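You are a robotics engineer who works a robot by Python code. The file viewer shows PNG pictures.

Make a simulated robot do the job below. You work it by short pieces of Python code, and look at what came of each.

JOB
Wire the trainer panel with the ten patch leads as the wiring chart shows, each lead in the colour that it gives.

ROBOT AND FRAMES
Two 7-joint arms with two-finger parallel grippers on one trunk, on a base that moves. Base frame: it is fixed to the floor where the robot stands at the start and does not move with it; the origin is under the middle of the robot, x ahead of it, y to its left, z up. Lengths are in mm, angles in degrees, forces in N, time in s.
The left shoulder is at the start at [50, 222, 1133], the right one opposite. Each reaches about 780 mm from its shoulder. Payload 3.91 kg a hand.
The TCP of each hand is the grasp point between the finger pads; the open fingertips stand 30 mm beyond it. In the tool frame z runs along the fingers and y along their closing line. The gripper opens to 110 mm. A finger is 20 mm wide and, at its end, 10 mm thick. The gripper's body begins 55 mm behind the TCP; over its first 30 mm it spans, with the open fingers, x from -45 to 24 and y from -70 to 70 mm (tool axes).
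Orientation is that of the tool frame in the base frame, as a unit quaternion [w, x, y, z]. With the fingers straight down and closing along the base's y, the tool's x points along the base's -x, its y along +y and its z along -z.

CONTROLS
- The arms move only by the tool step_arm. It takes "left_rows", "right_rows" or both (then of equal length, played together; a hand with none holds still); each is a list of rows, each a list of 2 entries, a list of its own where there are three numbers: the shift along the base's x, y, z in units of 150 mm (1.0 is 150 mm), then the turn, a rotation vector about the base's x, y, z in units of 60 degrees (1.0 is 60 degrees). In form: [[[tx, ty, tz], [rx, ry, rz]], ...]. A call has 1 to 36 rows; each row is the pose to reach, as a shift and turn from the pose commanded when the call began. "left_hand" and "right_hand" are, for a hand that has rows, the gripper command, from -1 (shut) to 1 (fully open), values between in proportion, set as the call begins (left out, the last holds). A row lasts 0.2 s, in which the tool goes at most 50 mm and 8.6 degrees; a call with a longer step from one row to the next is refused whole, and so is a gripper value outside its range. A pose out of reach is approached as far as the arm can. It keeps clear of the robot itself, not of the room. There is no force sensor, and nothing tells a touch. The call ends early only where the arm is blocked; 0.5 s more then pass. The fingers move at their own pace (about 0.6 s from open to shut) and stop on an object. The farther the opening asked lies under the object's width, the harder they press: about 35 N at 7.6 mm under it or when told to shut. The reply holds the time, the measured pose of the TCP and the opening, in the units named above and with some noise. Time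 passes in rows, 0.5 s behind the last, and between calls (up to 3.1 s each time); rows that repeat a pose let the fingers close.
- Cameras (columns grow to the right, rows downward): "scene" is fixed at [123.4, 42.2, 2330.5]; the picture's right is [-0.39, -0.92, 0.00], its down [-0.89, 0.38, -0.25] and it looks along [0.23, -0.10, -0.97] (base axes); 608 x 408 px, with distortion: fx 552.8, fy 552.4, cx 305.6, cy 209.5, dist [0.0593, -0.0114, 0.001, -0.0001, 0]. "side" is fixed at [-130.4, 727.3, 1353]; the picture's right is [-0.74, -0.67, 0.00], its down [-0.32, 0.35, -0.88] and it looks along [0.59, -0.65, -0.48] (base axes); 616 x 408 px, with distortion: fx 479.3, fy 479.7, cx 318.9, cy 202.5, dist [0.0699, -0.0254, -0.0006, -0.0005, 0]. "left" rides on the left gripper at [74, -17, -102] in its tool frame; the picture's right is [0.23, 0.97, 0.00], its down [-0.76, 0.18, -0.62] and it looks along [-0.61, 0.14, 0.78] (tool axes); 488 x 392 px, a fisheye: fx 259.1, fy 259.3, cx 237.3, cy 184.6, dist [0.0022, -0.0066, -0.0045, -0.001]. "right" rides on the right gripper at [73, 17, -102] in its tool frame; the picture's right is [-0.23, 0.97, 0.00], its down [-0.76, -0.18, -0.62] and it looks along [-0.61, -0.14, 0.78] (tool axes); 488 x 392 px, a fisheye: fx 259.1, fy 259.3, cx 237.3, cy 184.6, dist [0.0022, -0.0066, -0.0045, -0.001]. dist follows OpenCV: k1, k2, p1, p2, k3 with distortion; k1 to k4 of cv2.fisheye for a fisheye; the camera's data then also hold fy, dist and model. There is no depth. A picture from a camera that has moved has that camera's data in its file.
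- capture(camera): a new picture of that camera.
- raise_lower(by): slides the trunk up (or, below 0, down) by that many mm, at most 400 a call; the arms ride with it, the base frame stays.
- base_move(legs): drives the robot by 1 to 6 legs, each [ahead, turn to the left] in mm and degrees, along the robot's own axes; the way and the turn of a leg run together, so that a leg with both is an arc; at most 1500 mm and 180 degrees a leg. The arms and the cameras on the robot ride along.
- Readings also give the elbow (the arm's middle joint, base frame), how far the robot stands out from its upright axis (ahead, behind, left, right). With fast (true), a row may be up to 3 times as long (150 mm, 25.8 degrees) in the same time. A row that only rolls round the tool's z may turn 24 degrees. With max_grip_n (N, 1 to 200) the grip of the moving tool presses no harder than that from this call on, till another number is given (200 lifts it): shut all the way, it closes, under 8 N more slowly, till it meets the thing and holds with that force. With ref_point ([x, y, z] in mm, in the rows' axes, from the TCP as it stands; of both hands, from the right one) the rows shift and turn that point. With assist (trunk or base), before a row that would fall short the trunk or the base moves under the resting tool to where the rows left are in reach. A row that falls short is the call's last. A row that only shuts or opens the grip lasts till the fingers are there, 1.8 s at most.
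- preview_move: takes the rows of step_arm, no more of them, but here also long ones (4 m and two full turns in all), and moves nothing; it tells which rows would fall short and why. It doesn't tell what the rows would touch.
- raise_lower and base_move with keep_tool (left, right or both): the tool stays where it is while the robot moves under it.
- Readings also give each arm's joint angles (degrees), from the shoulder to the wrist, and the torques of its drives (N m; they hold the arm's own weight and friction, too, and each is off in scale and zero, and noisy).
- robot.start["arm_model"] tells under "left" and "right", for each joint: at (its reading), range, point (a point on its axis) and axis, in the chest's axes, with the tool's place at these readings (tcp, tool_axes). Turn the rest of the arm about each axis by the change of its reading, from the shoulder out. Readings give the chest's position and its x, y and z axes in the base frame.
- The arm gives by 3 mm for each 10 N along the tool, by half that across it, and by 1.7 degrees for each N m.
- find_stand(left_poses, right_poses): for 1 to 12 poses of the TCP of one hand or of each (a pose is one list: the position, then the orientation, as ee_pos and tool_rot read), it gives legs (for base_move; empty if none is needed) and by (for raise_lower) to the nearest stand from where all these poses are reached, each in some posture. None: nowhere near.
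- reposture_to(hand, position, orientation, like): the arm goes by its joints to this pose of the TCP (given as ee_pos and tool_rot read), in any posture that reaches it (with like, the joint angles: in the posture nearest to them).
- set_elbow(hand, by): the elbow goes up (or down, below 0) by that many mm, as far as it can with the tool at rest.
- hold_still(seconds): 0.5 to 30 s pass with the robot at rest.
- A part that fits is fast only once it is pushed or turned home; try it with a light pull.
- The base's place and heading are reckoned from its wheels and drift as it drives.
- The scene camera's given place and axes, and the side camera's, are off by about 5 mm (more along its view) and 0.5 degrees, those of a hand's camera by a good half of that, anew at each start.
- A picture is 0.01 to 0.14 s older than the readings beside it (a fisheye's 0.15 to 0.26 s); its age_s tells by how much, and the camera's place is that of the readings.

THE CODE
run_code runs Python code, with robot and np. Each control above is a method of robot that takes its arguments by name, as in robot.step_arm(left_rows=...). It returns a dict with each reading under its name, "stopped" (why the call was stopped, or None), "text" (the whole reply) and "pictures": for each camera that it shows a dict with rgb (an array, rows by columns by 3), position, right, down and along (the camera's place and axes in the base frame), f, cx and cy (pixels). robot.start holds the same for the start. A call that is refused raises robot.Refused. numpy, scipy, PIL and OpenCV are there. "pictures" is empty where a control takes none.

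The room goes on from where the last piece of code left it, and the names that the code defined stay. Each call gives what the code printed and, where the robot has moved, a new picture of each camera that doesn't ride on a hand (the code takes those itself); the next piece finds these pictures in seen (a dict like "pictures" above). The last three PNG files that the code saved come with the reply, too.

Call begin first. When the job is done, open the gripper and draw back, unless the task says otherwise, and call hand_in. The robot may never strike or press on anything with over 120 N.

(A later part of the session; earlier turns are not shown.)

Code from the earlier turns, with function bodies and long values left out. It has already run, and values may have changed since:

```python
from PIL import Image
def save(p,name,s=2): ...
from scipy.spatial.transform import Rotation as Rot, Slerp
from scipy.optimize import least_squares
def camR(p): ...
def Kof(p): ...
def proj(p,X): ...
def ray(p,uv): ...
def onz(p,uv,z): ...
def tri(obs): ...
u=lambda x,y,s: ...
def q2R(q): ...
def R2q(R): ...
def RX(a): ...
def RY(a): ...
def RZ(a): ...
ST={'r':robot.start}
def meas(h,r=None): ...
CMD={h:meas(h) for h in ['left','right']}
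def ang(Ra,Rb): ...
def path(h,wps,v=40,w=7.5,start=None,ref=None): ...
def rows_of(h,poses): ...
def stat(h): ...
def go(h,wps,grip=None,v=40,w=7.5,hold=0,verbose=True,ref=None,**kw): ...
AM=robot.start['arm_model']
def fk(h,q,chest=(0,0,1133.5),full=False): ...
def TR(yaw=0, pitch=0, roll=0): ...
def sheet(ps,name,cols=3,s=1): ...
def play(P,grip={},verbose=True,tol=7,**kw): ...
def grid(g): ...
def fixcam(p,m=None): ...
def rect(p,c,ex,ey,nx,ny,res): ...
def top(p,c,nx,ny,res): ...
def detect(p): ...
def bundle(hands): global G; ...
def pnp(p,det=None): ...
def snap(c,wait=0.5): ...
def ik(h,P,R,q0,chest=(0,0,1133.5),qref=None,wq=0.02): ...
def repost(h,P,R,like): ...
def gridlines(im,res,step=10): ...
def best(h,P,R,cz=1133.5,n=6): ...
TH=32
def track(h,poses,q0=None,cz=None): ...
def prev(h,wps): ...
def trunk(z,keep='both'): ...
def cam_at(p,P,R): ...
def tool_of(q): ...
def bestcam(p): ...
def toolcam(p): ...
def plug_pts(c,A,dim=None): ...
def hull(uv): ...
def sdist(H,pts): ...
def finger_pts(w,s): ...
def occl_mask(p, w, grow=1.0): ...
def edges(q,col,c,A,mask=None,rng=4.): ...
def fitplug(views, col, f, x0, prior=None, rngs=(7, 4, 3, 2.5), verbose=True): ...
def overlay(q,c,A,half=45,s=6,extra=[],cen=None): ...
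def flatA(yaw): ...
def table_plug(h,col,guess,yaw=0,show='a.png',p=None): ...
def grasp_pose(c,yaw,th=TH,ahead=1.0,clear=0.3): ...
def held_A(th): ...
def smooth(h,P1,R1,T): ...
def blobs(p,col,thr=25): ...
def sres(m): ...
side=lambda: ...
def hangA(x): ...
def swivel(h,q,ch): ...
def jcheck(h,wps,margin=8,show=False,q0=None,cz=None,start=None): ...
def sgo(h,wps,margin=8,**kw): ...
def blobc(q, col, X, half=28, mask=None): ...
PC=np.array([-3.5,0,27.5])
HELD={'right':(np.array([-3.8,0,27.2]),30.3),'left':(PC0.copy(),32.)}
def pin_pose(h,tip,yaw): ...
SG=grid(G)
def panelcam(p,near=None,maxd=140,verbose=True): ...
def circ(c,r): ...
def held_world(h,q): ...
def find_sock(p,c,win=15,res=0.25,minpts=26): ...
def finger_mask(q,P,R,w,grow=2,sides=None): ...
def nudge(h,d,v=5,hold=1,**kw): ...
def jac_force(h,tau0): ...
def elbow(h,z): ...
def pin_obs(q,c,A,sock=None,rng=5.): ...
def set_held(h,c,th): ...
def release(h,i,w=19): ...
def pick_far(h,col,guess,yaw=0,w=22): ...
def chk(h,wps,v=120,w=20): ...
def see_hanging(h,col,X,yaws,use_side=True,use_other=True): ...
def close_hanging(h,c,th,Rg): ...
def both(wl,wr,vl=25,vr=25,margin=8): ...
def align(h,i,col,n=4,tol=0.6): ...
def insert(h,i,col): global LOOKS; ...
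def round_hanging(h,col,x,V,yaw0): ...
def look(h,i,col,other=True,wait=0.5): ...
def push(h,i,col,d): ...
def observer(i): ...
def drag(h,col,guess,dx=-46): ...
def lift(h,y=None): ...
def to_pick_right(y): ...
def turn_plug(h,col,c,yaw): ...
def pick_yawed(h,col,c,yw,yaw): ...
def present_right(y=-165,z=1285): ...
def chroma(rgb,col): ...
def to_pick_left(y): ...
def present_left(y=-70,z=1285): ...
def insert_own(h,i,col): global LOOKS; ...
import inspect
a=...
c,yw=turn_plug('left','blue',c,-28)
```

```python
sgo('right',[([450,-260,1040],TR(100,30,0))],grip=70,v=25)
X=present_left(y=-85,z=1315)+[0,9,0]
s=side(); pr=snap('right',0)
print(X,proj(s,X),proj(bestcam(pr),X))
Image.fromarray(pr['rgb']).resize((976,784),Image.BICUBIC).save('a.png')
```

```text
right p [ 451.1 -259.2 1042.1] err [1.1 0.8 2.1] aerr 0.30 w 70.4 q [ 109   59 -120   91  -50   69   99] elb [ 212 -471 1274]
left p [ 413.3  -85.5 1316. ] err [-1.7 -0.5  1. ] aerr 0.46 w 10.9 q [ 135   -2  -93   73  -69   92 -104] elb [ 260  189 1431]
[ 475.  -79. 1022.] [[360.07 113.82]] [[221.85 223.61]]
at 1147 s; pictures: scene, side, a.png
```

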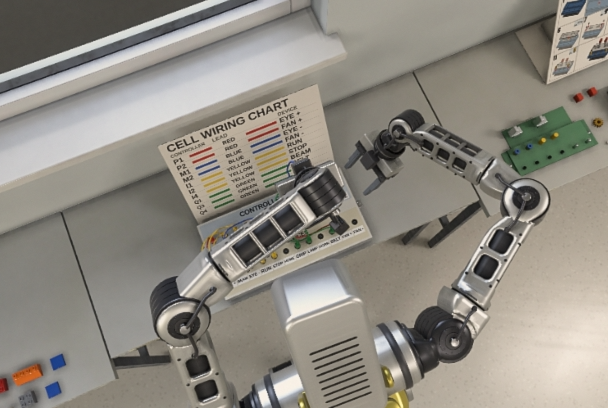

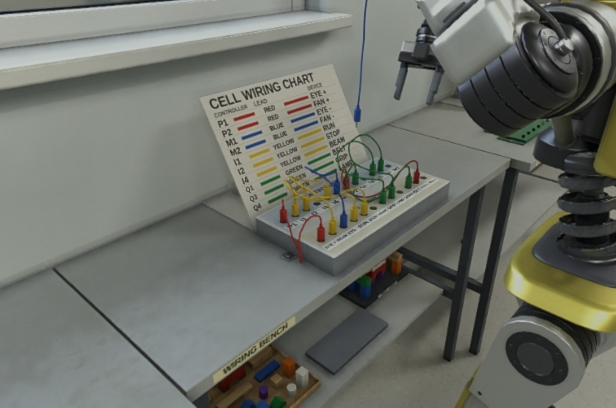

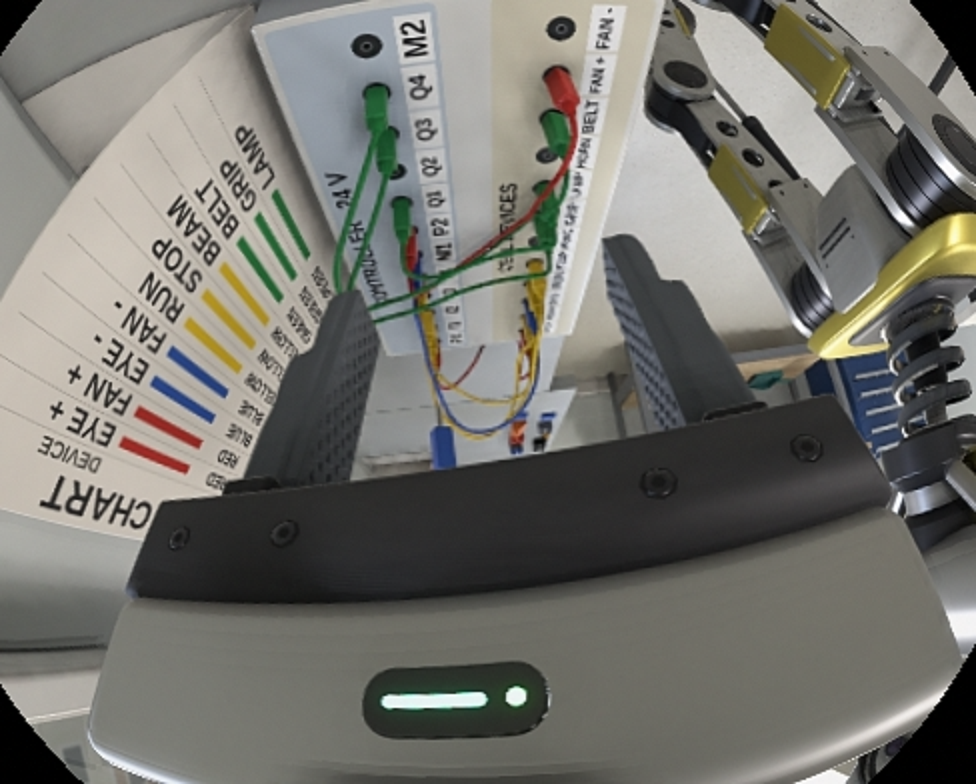

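```python
x,V=see_hanging('right','blue',X,(130,92),use_side=False)
```

```text
tri [ 476.38  -78.97 1021.74] [0.4, 0.4]
hang [ 476.17  -78.96 1020.69    0.41   -0.34  -26.2 ] 23 0.299451237536779
at 1153 s; pictures: scene, side, a.png
```

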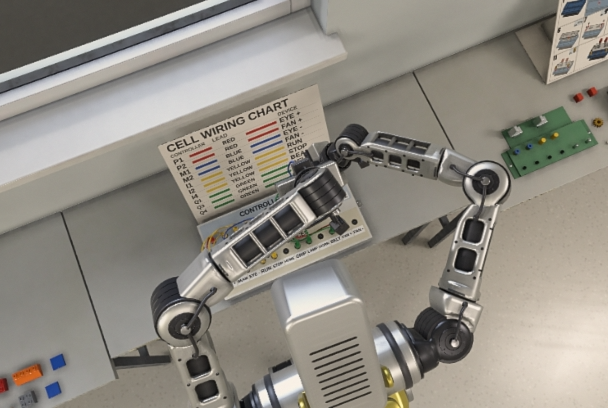

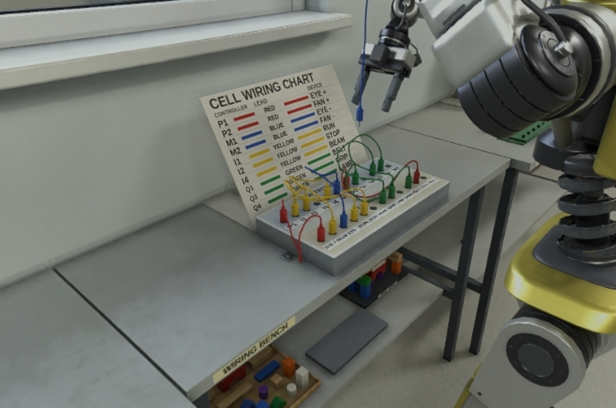

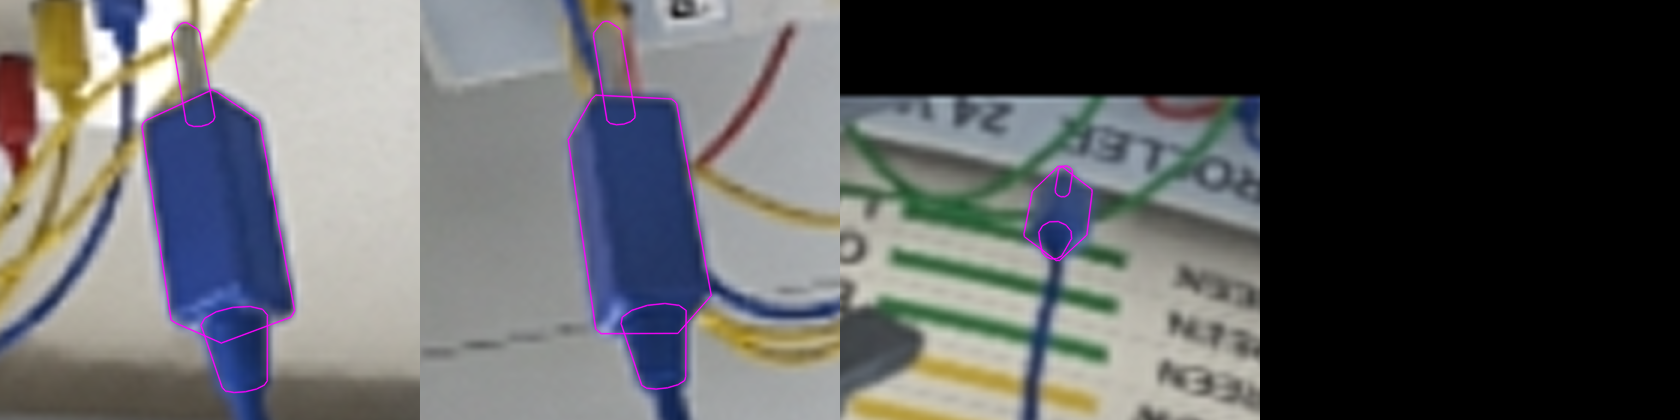

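```python
c_,th_,Rg=round_hanging('right','blue',x,V,95); stat('right')
```

```text
right [ 457. -117. 1039.] [ 125.   39. -140.  111.  -61.   26.  163.] e 0.0 BAD
   right [ 461. -109. 1039.] [ 124.   38. -139.  110.  -60.   26.  163.] e 0.0 BAD
   right [ 468.  -94. 1039.] [ 123.   35. -138.  108.  -60.   25.  164.] e 0.0 BAD
Traceback (most recent call last):
  File "code108", line 1, in <module>
    c_,th_,Rg=round_hanging('right','blue',x,V,95); stat('right')
              ~~~~~~~~~~~~~^^^^^^^^^^^^^^^^^^^^^^^
  File "code57", line 5, in round_hanging
    sgo(h,[(Pg-off+RZ(yw)@[-25,0,0],Rg),(Pg-off,Rg,10)],grip=40,verbose=False)
    ~~~^^^^^^^^^^^^^^^^^^^^^^^^^^^^^^^^^^^^^^^^^^^^^^^^^^^^^^^^^^^^^^^^^^^^^^^
  File "code26", line 19, in sgo
    if not jcheck(h,wps,margin)[0] or not chk(h,wps): raise RuntimeError('preview')
                                                      ^^^^^^^^^^^^^^^^^^^^^^^^^^^^^
RuntimeError: preview
at 1153 s; pictures: none, as the robot has not moved
```

```python
P0,R0=CMD['left']; ax=np.array([476,-79,P0[2]])
w=(ax+RZ(22)@(P0-ax),RZ(22)@R0); print(w[0],jcheck('left',[w]))
assert jcheck('left',[w])[0] and chk('left',[w])
play({'left':smooth('left',*w,3.0)}); robot.hold_still(seconds=1.5)
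x,V=see_hanging('right','blue',x[:3],(130,92),use_side=False)
```

```text
left [ 422. -107. 1315.] [136. -15. -98.  56. -67. 100. -91.] e 0.0 BAD
[ 421.69 -107.41 1315.  ] (False, array([136.33, -15.16, -97.75,  55.59, -67.25, 100.07, -90.63]))
   left [ 422. -107. 1315.] [136. -15. -98.  56. -67. 100. -91.] e 0.0 BAD
Traceback (most recent call last):
  File "code109", line 3, in <module>
    assert jcheck('left',[w])[0] and chk('left',[w])
           ^^^^^^^^^^^^^^^^^^^^^^^^^^^^^^^^^^^^^^^^^
AssertionError
at 1153 s; pictures: none, as the robot has not moved
```

```python
w=(ax+RZ(22)@(P0-ax)+[0,20,0],RZ(22)@R0); print(w[0],jcheck('left',[w]))
assert jcheck('left',[w])[0] and chk('left',[w])
play({'left':smooth('left',*w,3.0)}); robot.hold_still(seconds=1.5)
x,V=see_hanging('right','blue',x[:3]+[0,20,0],(130,92),use_side=False)
```

```text
[ 421.69  -87.41 1315.  ] (True, array([136.77, -10.63, -97.89,  61.61, -67.08,  99.21, -89.38]))
left p [ 421.6  -88.9 1315.6] err [-0.09 -1.49  0.6 ] aerr 0.41 w 10.9 q [137 -10 -98  62 -67  99 -89] elb [ 252  151 1439]
tri [ 476.81  -68.45 1021.69] [1.6, 1.6]
hang [ 476.47  -68.53 1019.57   -0.49    0.17  -22.52] 4 0.38538949621266666
at 1163 s; pictures: scene, side, a.png
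```

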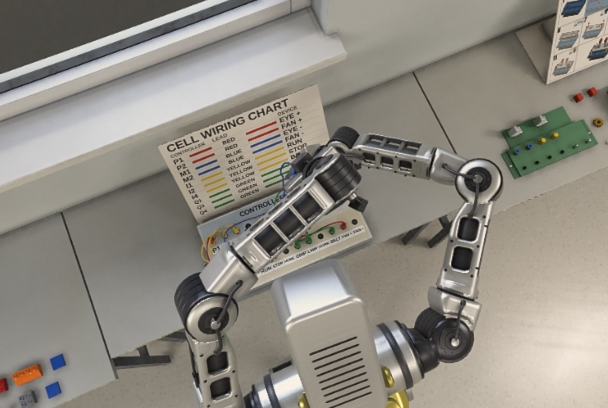

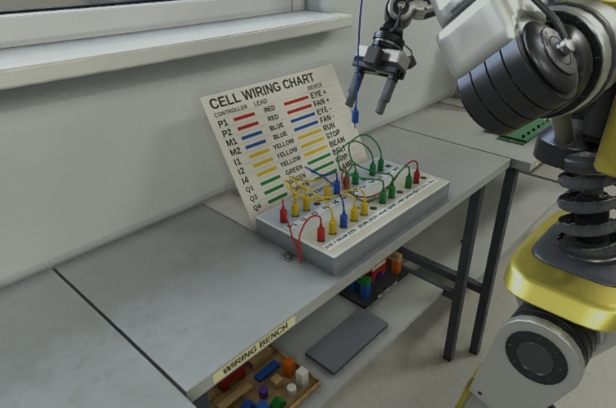

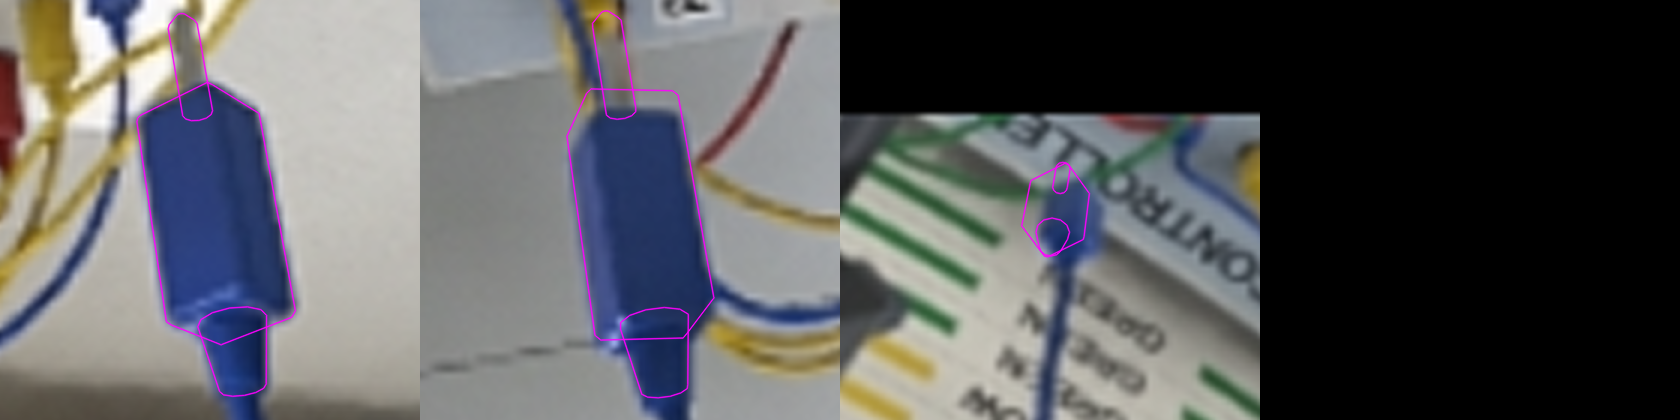

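```python
robot.hold_still(seconds=4)
x,V=see_hanging('right','blue',x[:3],(125,88),use_side=False)
print(AM['right']['range'])
yw=95+((x[5]-95+45)%90-45); Rg=TR(yw,TH,0); Pg=x[:3]-Rg@PC
print(yw,jcheck('right',[(Pg+RZ(yw)@[-25,0,0],Rg),(Pg,Rg)],margin=4))
```

```text
tri [ 476.71  -60.75 1019.44] [0.2, 0.2]
hang [ 477.28  -62.25 1018.9    -2.21   -1.26  -18.08] 23 0.3703201693439009
[[-66.0, 170.0], [-23.0, 147.0], [-147.0, 147.0], [2.0, 144.0], [-164.0, 164.0], [-115.0, 115.0], [-172.0, 172.0]]
71.92281766796143 (True, array([ 116.31,   35.25, -130.15,  103.4 ,  -57.55,   32.75,  153.83]))
at 1172 s; pictures: scene, side, a.png
```

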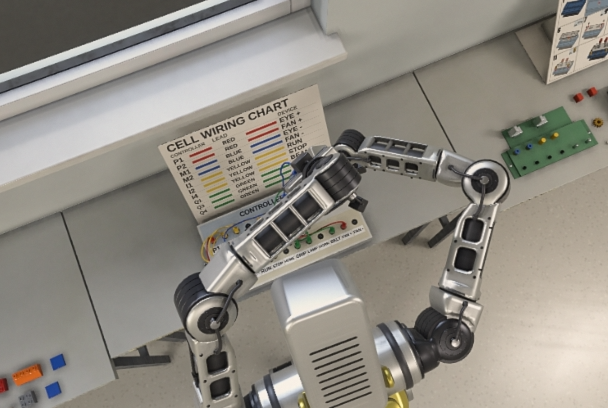

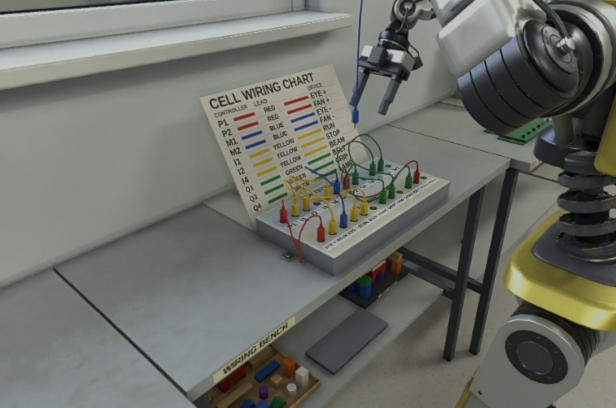

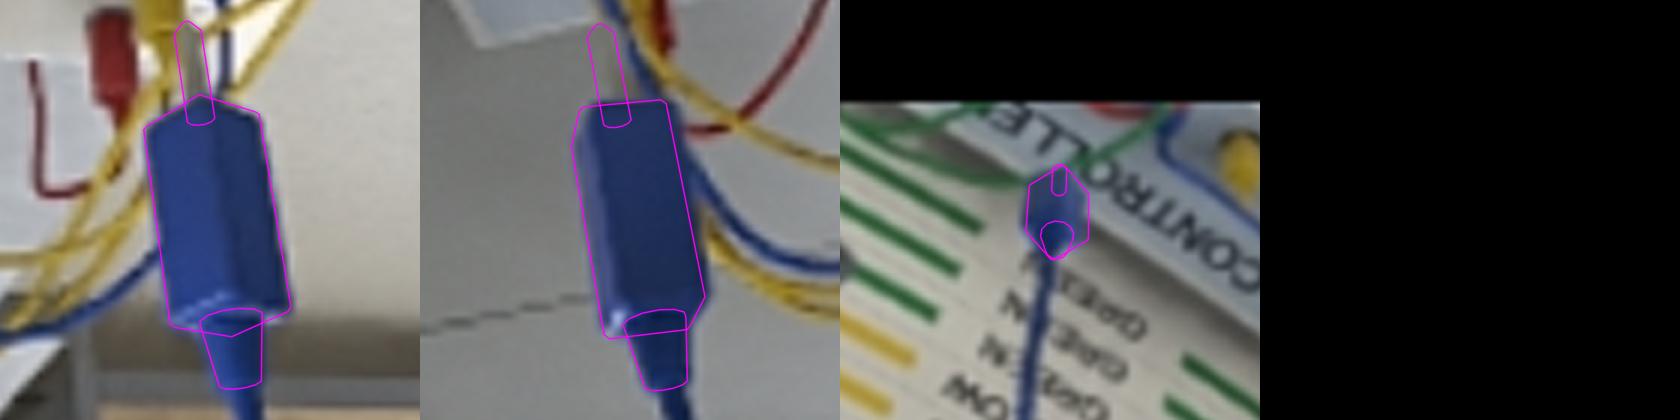

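```python
robot.hold_still(seconds=8)
x,V=see_hanging('right','blue',x[:3],(120,85),use_side=False)
c_,th_,Rg=round_hanging('right','blue',x,V,95); stat('right')
```

```text
tri [ 476.66  -62.94 1021.12] [0.4, 0.4]
hang [ 476.56  -63.41 1019.98   -1.24   -0.48  -26.18] 24 0.31358313821977646
   right [ 458. -100. 1040.] [ 124.   35. -140.  110.  -61.   25.  166.] e 0.0 BAD
   right [ 462.  -93. 1040.] [ 124.   33. -139.  109.  -61.   25.  167.] e 0.0 BAD
   right [ 466.  -85. 1040.] [ 123.   32. -139.  108.  -60.   25.  167.] e 0.0 BAD
   right [ 469.  -78. 1040.] [ 123.   30. -138.  107.  -60.   25.  168.] e 0.0 BAD
Traceback (most recent call last):
  File "code112", line 3, in <module>
    c_,th_,Rg=round_hanging('right','blue',x,V,95); stat('right')
              ~~~~~~~~~~~~~^^^^^^^^^^^^^^^^^^^^^^^
  File "code57", line 5, in round_hanging
    sgo(h,[(Pg-off+RZ(yw)@[-25,0,0],Rg),(Pg-off,Rg,10)],grip=40,verbose=False)
    ~~~^^^^^^^^^^^^^^^^^^^^^^^^^^^^^^^^^^^^^^^^^^^^^^^^^^^^^^^^^^^^^^^^^^^^^^^
  File "code26", line 19, in sgo
    if not jcheck(h,wps,margin)[0] or not chk(h,wps): raise RuntimeError('preview')
                                                      ^^^^^^^^^^^^^^^^^^^^^^^^^^^^^
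RuntimeError: preview
at 1184 s; pictures: scene, side, a.png
```

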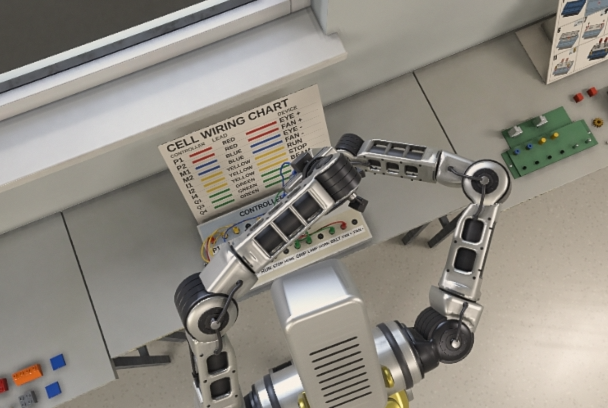

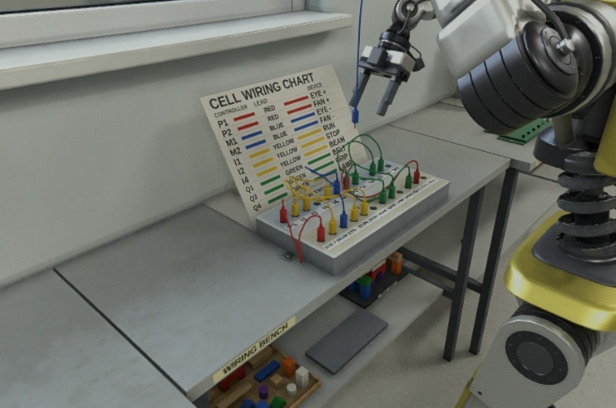

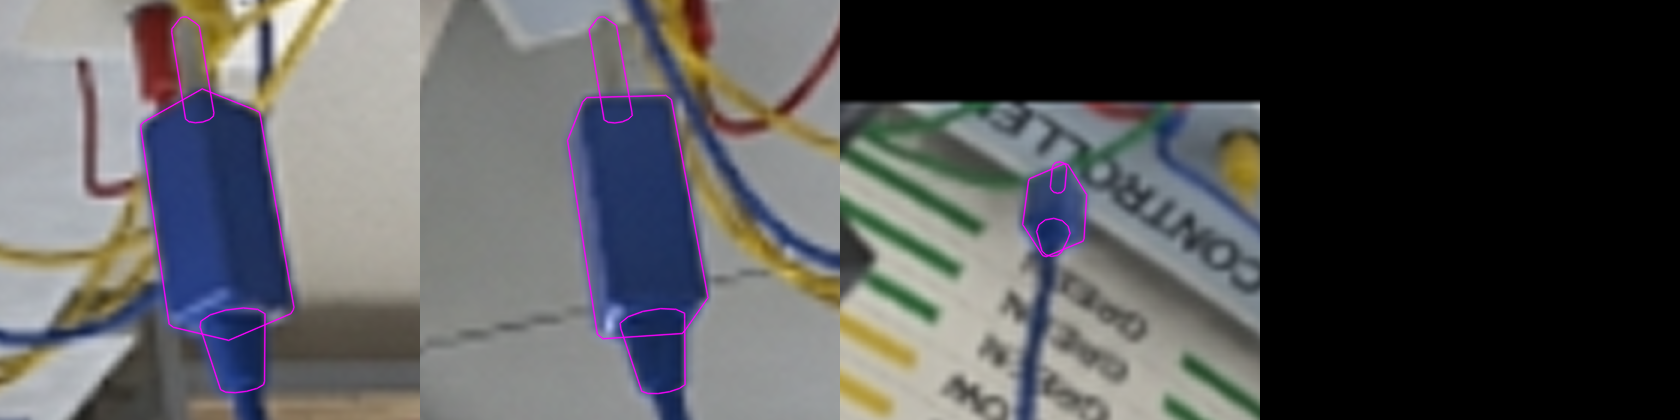

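```python
x[5]=-21
yw=69; Rg=TR(yw,TH,0); Pg=x[:3]-Rg@PC
print(jcheck('right',[(Pg+RZ(yw)@[-25,0,0],Rg),(Pg,Rg)],margin=4))
c_,th_,Rg=round_hanging('right','blue',x,V,95); stat('right')
```

```text
(True, array([ 118.89,   34.1 , -133.21,  105.18,  -58.24,   29.68,  158.46]))
fit [ 476.19  -64.03 1020.37   -1.13    0.67  -21.27] n [120] rms 0.22
yaw 69.0 plug in tool [-3.07 -0.16 27.57] th 32.165898078554626
right p [ 471.3  -78.8 1042.4] err [ 0.43 -0.47  2.73] aerr 0.42 w 40.0 q [ 119   34 -132  104  -58   31  159] elb [ 280 -377 1339]
at 1187 s; pictures: scene, side, b.png
```

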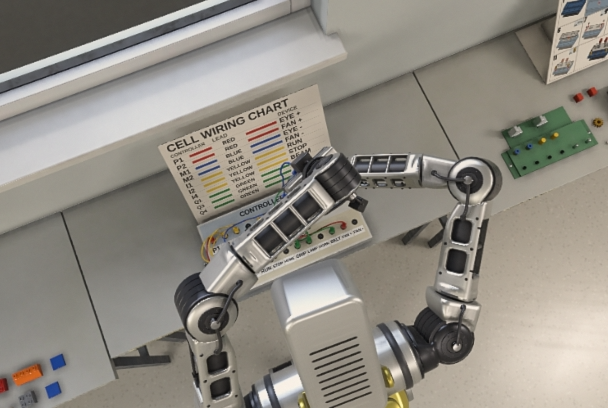

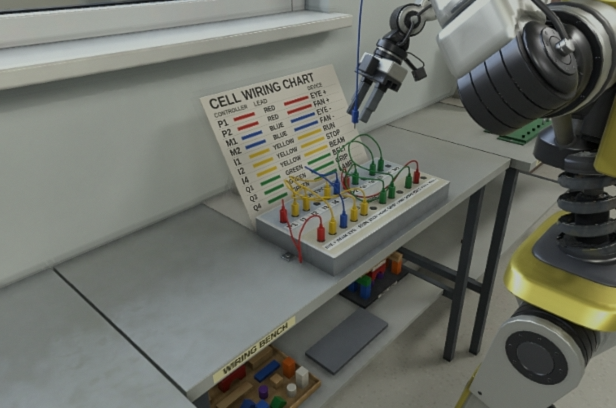

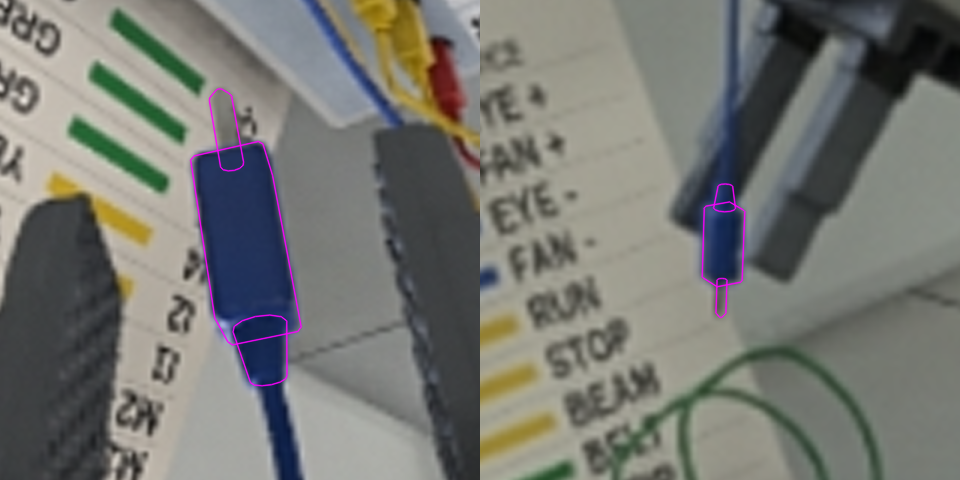

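```python
close_hanging('right',c_,th_,Rg)
a=snap('right',0.3); Image.fromarray(overlay(toolcam(a),HELD['right'][0],RY(HELD['right'][1]),60,5)).save('a.png')
print(ST['r']['stands out'],ST['r']['robot x, y, heading'],ST['r']['chest axes'])
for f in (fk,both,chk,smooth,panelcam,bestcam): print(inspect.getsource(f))
```

```text
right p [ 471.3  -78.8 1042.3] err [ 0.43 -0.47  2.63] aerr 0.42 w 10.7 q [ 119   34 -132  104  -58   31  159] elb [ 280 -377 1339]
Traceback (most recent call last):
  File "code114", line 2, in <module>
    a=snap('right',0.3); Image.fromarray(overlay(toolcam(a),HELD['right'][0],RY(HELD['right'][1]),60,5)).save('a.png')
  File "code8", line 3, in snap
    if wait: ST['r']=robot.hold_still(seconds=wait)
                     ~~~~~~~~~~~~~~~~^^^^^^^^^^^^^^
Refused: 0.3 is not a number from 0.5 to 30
at 1189 s; pictures: scene, side
```

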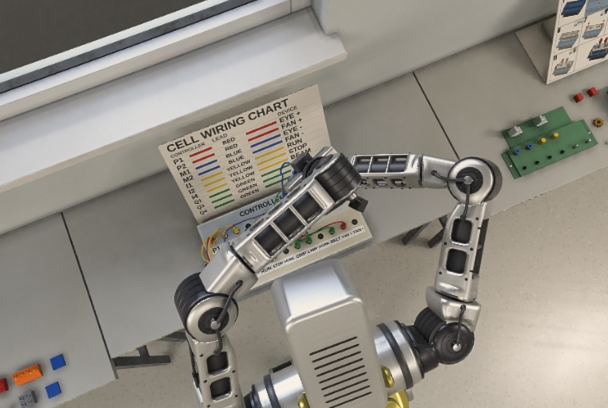

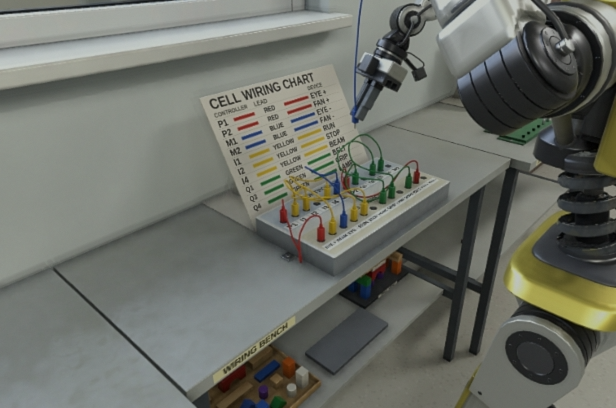

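```python
a=snap('right',0.5); Image.fromarray(overlay(toolcam(a),HELD['right'][0],RY(HELD['right'][1]),60,5)).save('a.png')
print(ST['r']['stands out'],ST['r']['robot x, y, heading'],ST['r']['chest axes'])
```

```text
[520.0, 293.0, 293.0, 448.0] [1.8, -0.6, 0.1] [[1.0, 0.0, 0.0], [0.0, 1.0, 0.0], [0.0, 0.0, 1.0]]
at 1189 s; pictures: scene, side, a.png
```

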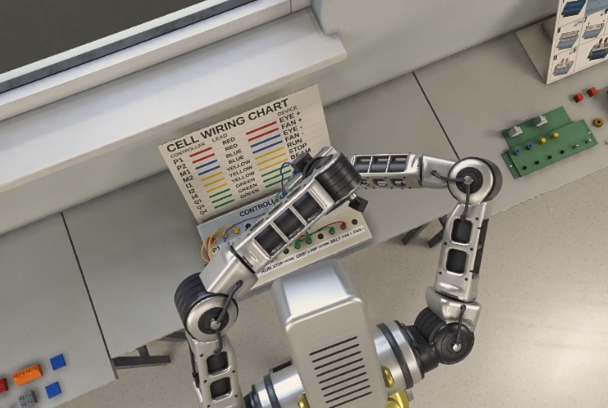

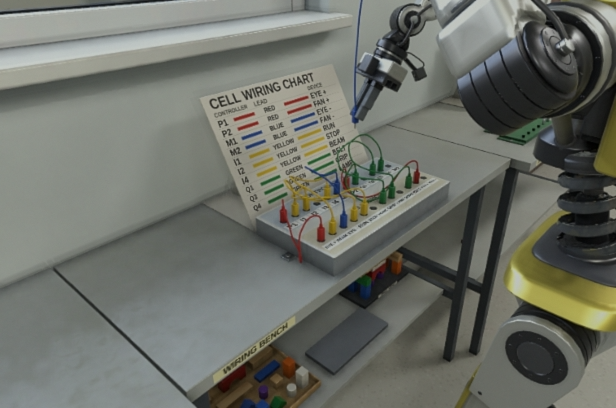

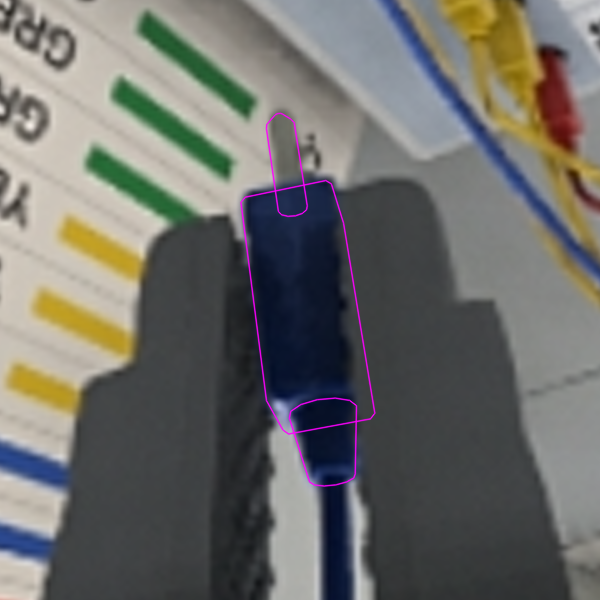

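```python
P,R=pin_pose('right',SG[11]+[0,0,5],90); print(P)
wl=[([405,-85,1210],TR(-5,25,0)),([375,-110,1090],TR(-18,26,0))]
wr=[([480,-170,1050],TR(88,32,0)),(P+[0,-8,85],R)]
print(jcheck('left',wl+[([368,-135,1008],TR(-22,27,0))]),jcheck('right',wr+[(P,R)]))
both(wl,wr,22,22)
pl=snap('left',0.5); pr=snap('right',0)
sheet([pl['rgb'],pr['rgb']],'a.png',2,1.6)
```

```text
[ 490.29 -243.72  898.98]
(True, array([ 110.28,  -11.51, -114.99,  100.22, -104.51,   58.63,  -82.86])) (True, array([  88.08,   48.43, -121.39,   75.74,  -43.52,   49.94,   91.97]))
left p [ 374.9 -110.3 1089.6] err [-0.1 -0.3 -0.4] aerr 0.40 w 10.9 q [ 119   -4 -107  103  -92   64  -89] elb [ 308  183 1370]
right p [ 491.4 -252.8  985.8] err [ 1.11 -1.08  1.82] aerr 0.27 w 10.7 q [ 100   54 -120   82  -46   58  100] elb [ 240 -454 1251]
at 1192 s; pictures: scene, side, a.png
```

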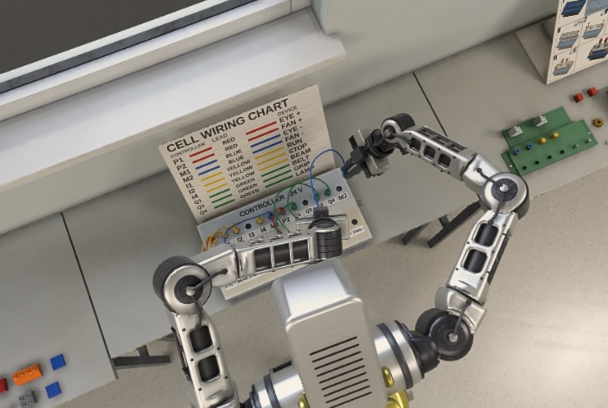

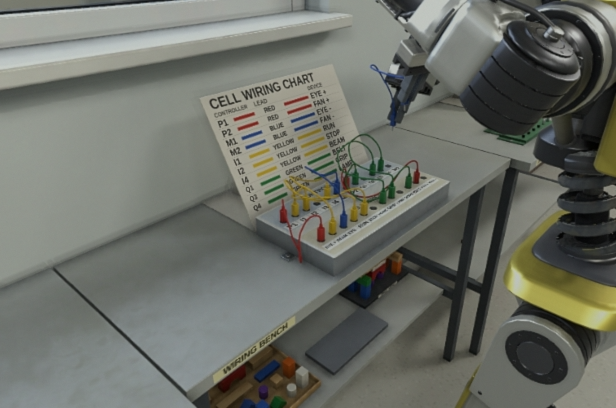

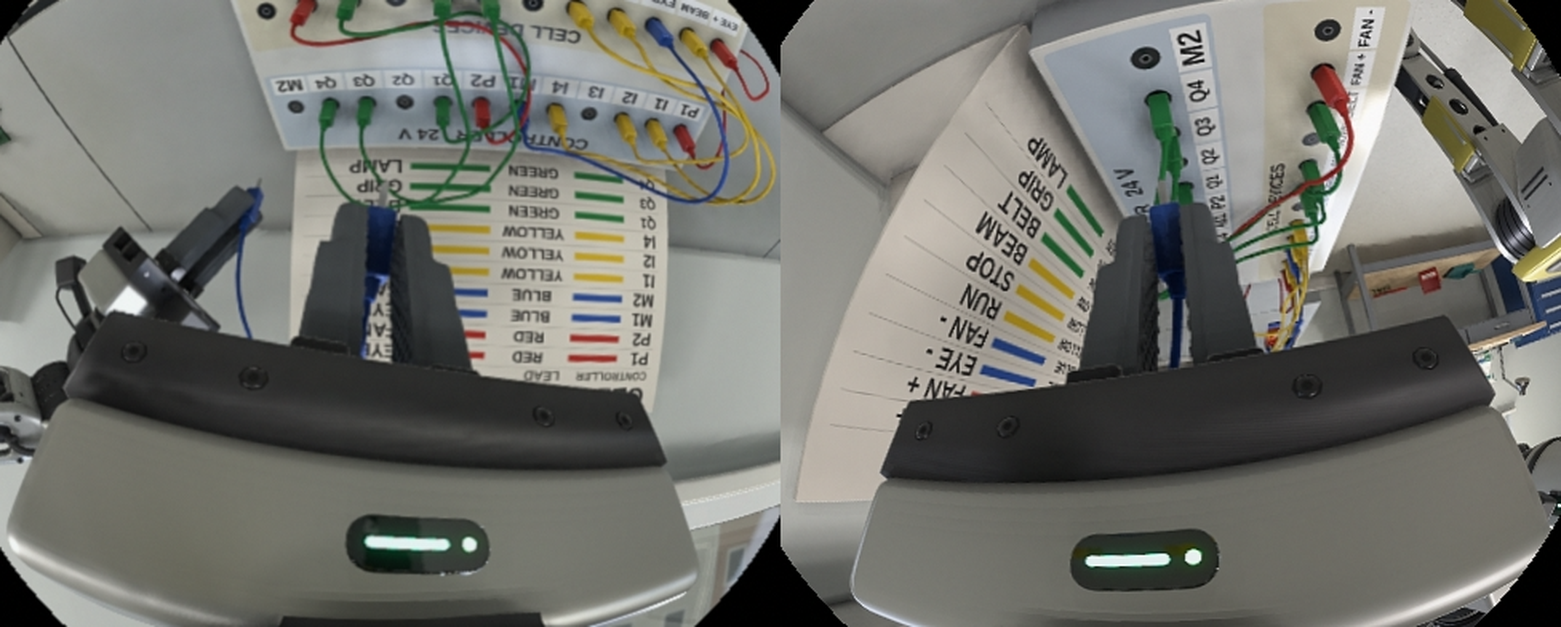

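```python
both([([368,-135,1008],TR(-22,27,0))],[(P+[0,-2,25],R),(P,R)],14,14)
LOOKS=[]; look('right',11,'blue')
```

```text
left p [ 367.9 -136.2 1007.9] err [-0.1 -1.2 -0.1] aerr 0.21 w 10.9 q [ 111  -12 -115  100 -104   58  -83] elb [ 323  144 1322]
right p [ 489.7 -244.4  901.1] err [-0.59 -0.68  2.12] aerr 0.24 w 10.7 q [  87   49 -119   76  -45   51   94] elb [ 257 -434 1211]
tip [0.96 0.5  6.56] x [0.01 0.03 1.21] s [1, 4] pin [25, 31] rms 0.10
at 1195 s; pictures: scene, side, a.png
```

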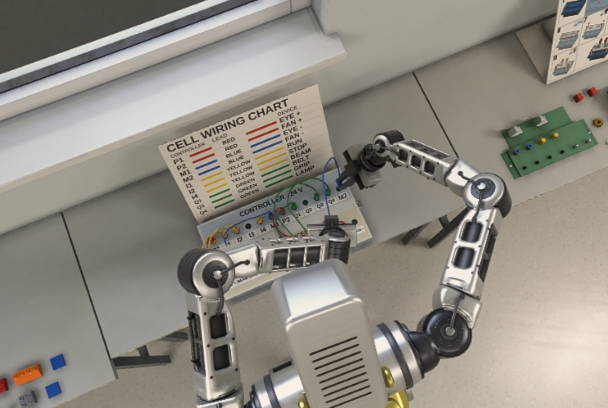

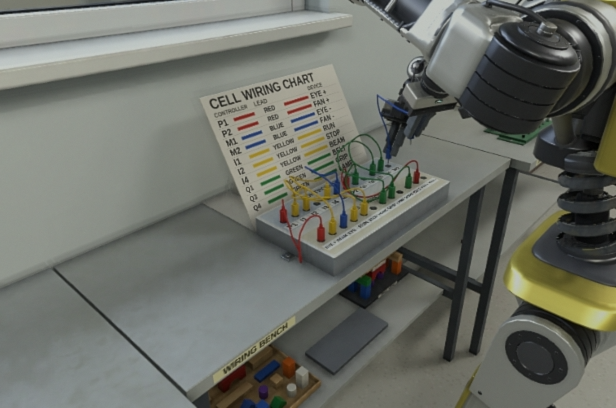

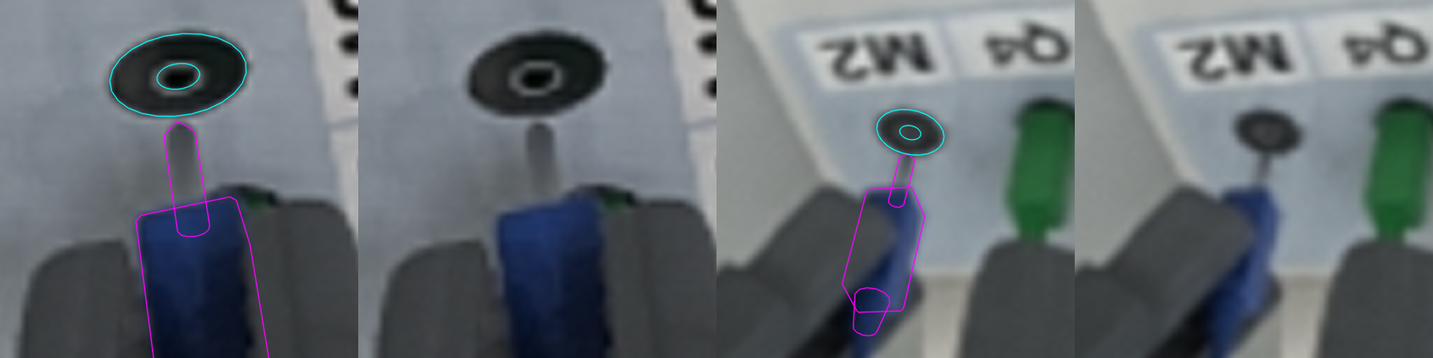

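```python
ok=insert('right',11,'blue'); print(ok)
```

```text
tip [0.82 0.66 6.6 ] x [ 0.03 -0.    0.06] s [1, 4] pin [24, 30] rms 0.09
tip [ 0.52 -0.29  3.63] x [ 0.16  0.09 -0.4 ] s [1, 4] pin [36, 31] rms 0.09
tip [ 0.19  0.34 -4.34] x [0.02 0.04 0.01] s [2] pin [None] rms 0.15
tip [  0.35   0.34 -13.58] x [ 0.02 -0.01 -0.01] s [1] pin [None] rms 0.13
tip [  0.15   0.63 -13.83] x [ 0.04 -0.11  0.01] s [1] pin [None] rms 0.16
cmd/lag/F -6/2.1/4N -11/3.7/6N -15/5.5/10N -18/5.1/10N -20/7.0/11N -22/8.5/16N -14/1.1/3N -12/-0.5/-0N -18/5.4/11N -14/1.6/1N
SEATED
True
at 1205 s; pictures: scene, side, a.png
```

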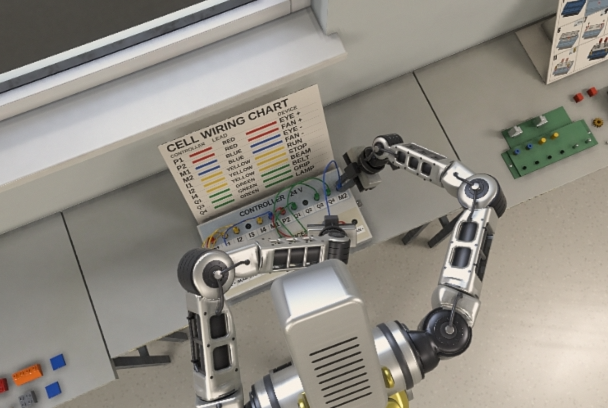

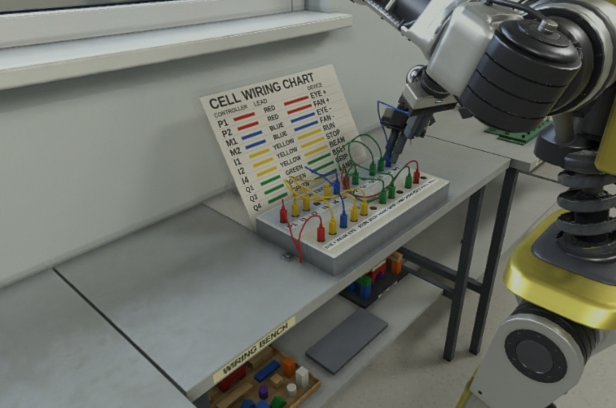

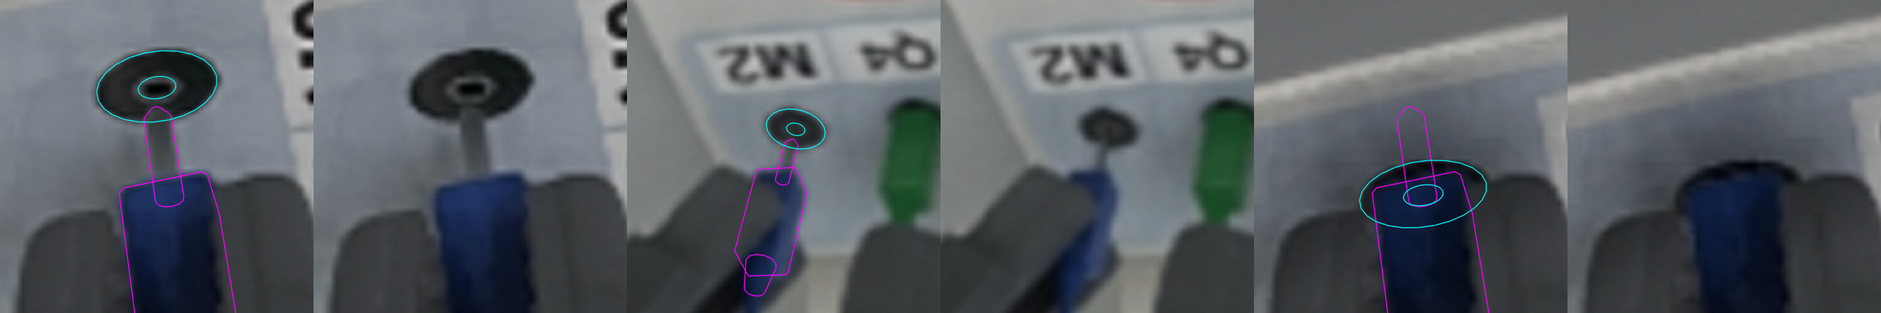

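```python
release('right',11,22)
sgo('right',[([480,-320,965],TR(95,27,0))],grip=40,v=20)
sgo('right',[(SG[23]+[25,-135,105],TR(88,25,0))],grip=105,v=20)
lo,hi=np.array(AM['left']['range']).T; print(lo,hi)
def best_q(P,R,head,cz,back=0):
    Rh=RZ(-head); P2=Rh@P+[back,0,0]; R2=Rh@R; q0=np.array(ST['r']['left_joint angles'],float); out=[]
    for j1 in (70,80,90,100,110):
        def r(x):
            p,Rt=fk('left',x,np.array([0,0,cz])); return np.r_[p-P2,Rot.from_matrix(Rt@R2.T).as_rotvec(degrees=True)*3,(x[0]-j1)*1,0.001*(x-q0)]
        f=least_squares(r,q0); out.append((np.minimum(f.x-lo,hi-f.x).min().round(1),f.x.round(),np.linalg.norm(f.fun[:6]).round(1)))
    return max(out,key=lambda t:t[0])
for head in (0,-8,-12):
    for yaw in (-15,-25,-30):
        for cz in (1130,1240):
            P,R=pin_pose('left',SG[23]+[0,0,-14],yaw); print(head,yaw,cz,best_q(P,R,head,cz))
print(ST['r']['trunk travel left (down, up)'],ST['r']['chest position'])
pl=snap('left',0.5); pr=snap('right',0)
sheet([pl['rgb'],pr['rgb']],'a.png',2,1.6)
```

```text
right p [ 489.8 -274.1  926.2] err [-0.08 -0.06  3.46] aerr 0.33 w 21.9 q [  90   53 -119   75  -44   56   91] elb [ 242 -448 1224]
right p [ 478.8 -322.4  968.1] err [-1.2 -2.4  3.1] aerr 0.17 w 39.9 q [  98   57 -121   77  -50   65   89] elb [ 226 -464 1244]
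right p [ 412.8 -363.8  953. ] err [ 1.29 -2.08  2.94] aerr 0.32 w 104.9 q [  98   74 -121   92  -61   61   97] elb [ 148 -505 1233]
[ -66.  -23. -147.    2. -164. -115. -172.] [170. 147. 147. 144. 164. 115. 172.]
0 -15 1130 (np.float64(0.7), array([  70.,  -22.,  -92.,   78., -141.,   89.,  -95.]), np.float64(0.0))
0 -15 1240 (np.float64(-3.6), array([  70.,  -27., -114.,   66., -135.,   69.,  -85.]), np.float64(0.0))
0 -25 1130 (np.float64(4.8), array([  70.,  -18.,  -91.,   82., -141.,   84., -104.]), np.float64(0.0))
0 -25 1240 (np.float64(1.0), array([  70.,  -22., -112.,   71., -138.,   65.,  -93.]), np.float64(0.0))
0 -30 1130 (np.float64(6.8), array([  70.,  -16.,  -91.,   84., -140.,   82., -109.]), np.float64(0.0))
0 -30 1240 (np.float64(3.1), array([  70.,  -20., -112.,   73., -138.,   63.,  -98.]), np.float64(0.0))
-8 -15 1130 (np.float64(9.1), array([  70.,  -14.,  -90.,   85., -142.,   93.,  -91.]), np.float64(0.0))
-8 -15 1240 (np.float64(5.5), array([  70.,  -17., -111.,   74., -138.,   74.,  -80.]), np.float64(0.0))
-8 -25 1130 (np.float64(13.1), array([  70.,  -10.,  -90.,   89., -141.,   88.,  -99.]), np.float64(0.0))
-8 -25 1240 (np.float64(9.8), array([  70.,  -13., -110.,   78., -141.,   70.,  -88.]), np.float64(0.0))
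-8 -30 1130 (np.float64(15.1), array([  70.,   -8.,  -89.,   91., -141.,   86., -104.]), np.float64(0.0))
-8 -30 1240 (np.float64(11.9), array([  70.,  -11., -110.,   80., -141.,   67.,  -93.]), np.float64(0.0))
-12 -15 1130 (np.float64(13.3), array([  70.,  -10.,  -89.,   88., -142.,   95.,  -88.]), np.float64(0.0))
-12 -15 1240 (np.float64(10.0), array([  70.,  -13., -110.,   77., -140.,   76.,  -77.]), np.float64(0.0))
-12 -25 1130 (np.float64(17.3), array([  70.,   -6.,  -89.,   93., -142.,   90.,  -97.]), np.float64(0.0))
-12 -25 1240 (np.float64(14.2), array([  70.,   -9., -109.,   82., -142.,   72.,  -86.]), np.float64(0.0))
-12 -30 1130 (np.float64(19.3), array([  70.,   -4.,  -89.,   94., -141.,   87., -101.]), np.float64(0.0))
-12 -30 1240 (np.float64(16.2), array([  70.,   -7., -109.,   84., -143.,   69.,  -90.]), np.float64(0.0))
[-469.0, 14.0] [-1.1, 0.1, 1230.6]
at 1211 s; pictures: scene, side, a.png
```

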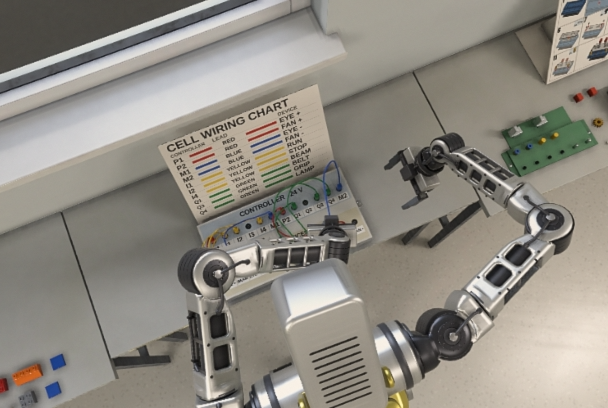

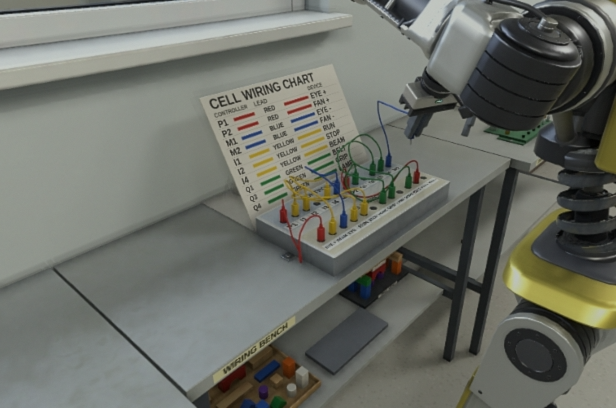

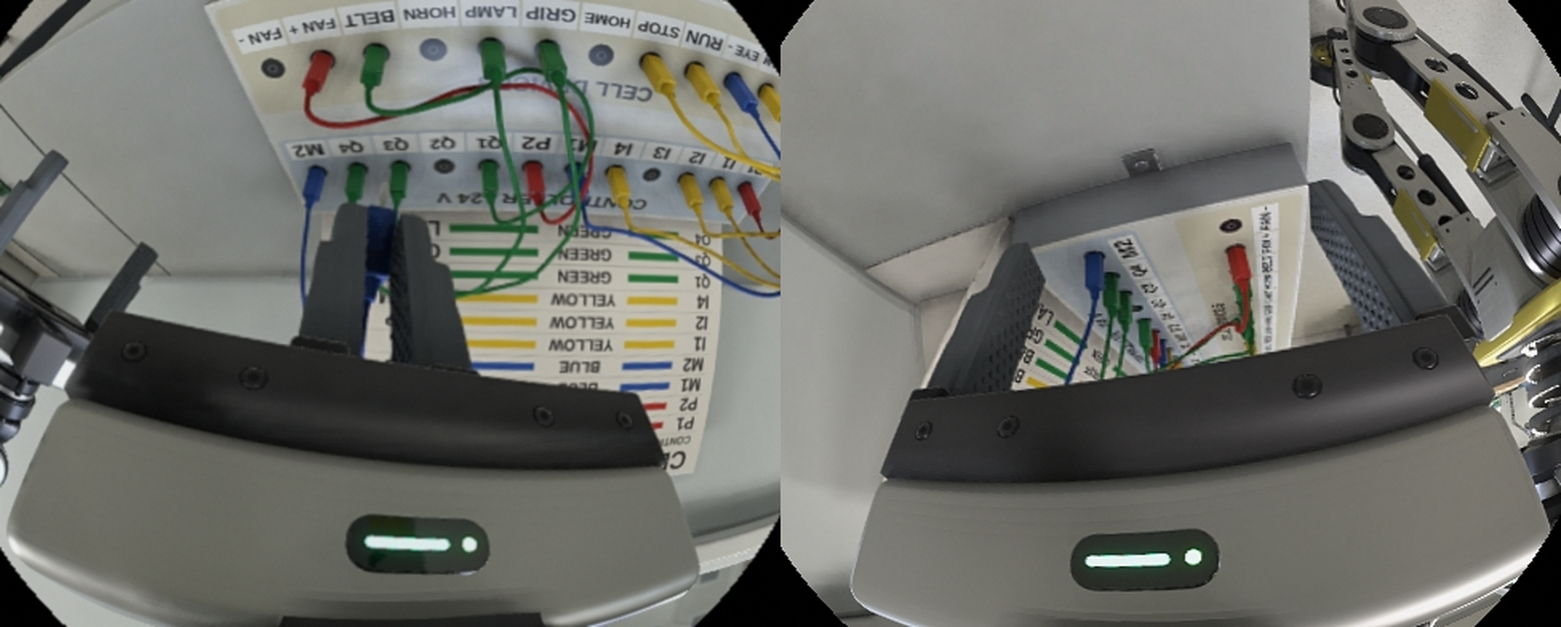

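```python
def q_for(P,R,cz,j1):
    q0=np.array([70,-18,-91,82,-141,84,-104.])
    def r(x):
        p,Rt=fk('left',x,np.array([0,0,cz])); return np.r_[p-P,Rot.from_matrix(Rt@R.T).as_rotvec(degrees=True)*3,(x[0]-j1)*1,0.001*(x-q0)]
    x=least_squares(r,q0).x; _,_,pts,_=fk('left',x,np.array([0,0,cz]),True)
    return np.minimum(x-lo,hi-x).min().round(1),x.round(),pts[3].round(),pts[5].round()
for cz in (1060,1100,1140):
    for j1 in (60,70,80,90):
        P,R=pin_pose('left',SG[23]+[0,0,-14],-25); print(cz,j1,*q_for(P,R,cz,j1))
```

```text
1060 60 0.5 [  60.  -23.  -71.   85. -154.  101. -119.] [285.  91. 932.] [ 278. -176. 1041.]
1060 70 3.0 [  70.  -20.  -79.   85. -142.   96. -111.] [308. 102. 970.] [ 278. -176. 1041.]
1060 80 4.2 [  80.  -19.  -86.   85. -131.   89. -104.] [ 321.  108. 1014.] [ 278. -176. 1041.]
1060 90 4.3 [  90.  -19.  -94.   85. -121.   81.  -98.] [ 325.  108. 1059.] [ 278. -176. 1041.]
1100 60 3.1 [  60.  -20.  -78.   84. -152.   95. -115.] [289. 102. 967.] [ 278. -176. 1041.]
1100 70 4.4 [  70.  -19.  -86.   84. -141.   89. -107.] [ 310.  108. 1007.] [ 278. -176. 1041.]
1100 80 4.5 [  80.  -19.  -93.   84. -131.   82. -100.] [ 321.  109. 1051.] [ 278. -176. 1041.]
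1100 90 3.3 [  90.  -20. -101.   84. -121.   74.  -94.] [ 323.  103. 1096.] [ 278. -176. 1041.]
1140 60 4.6 [  60.  -18.  -85.   82. -151.   88. -111.] [ 290.  110. 1004.] [ 278. -176. 1041.]
1140 70 4.8 [  70.  -18.  -93.   82. -140.   83. -103.] [ 310.  110. 1044.] [ 278. -176. 1041.]
1140 80 3.7 [  80.  -19. -101.   82. -131.   76.  -96.] [ 319.  105. 1089.] [ 278. -176. 1041.]
1140 90 1.1 [  90.  -22. -109.   82. -121.   68.  -90.] [ 319.   94. 1133.] [ 278. -176. 1041.]
at 1211 s; pictures: none, as the robot has not moved
```

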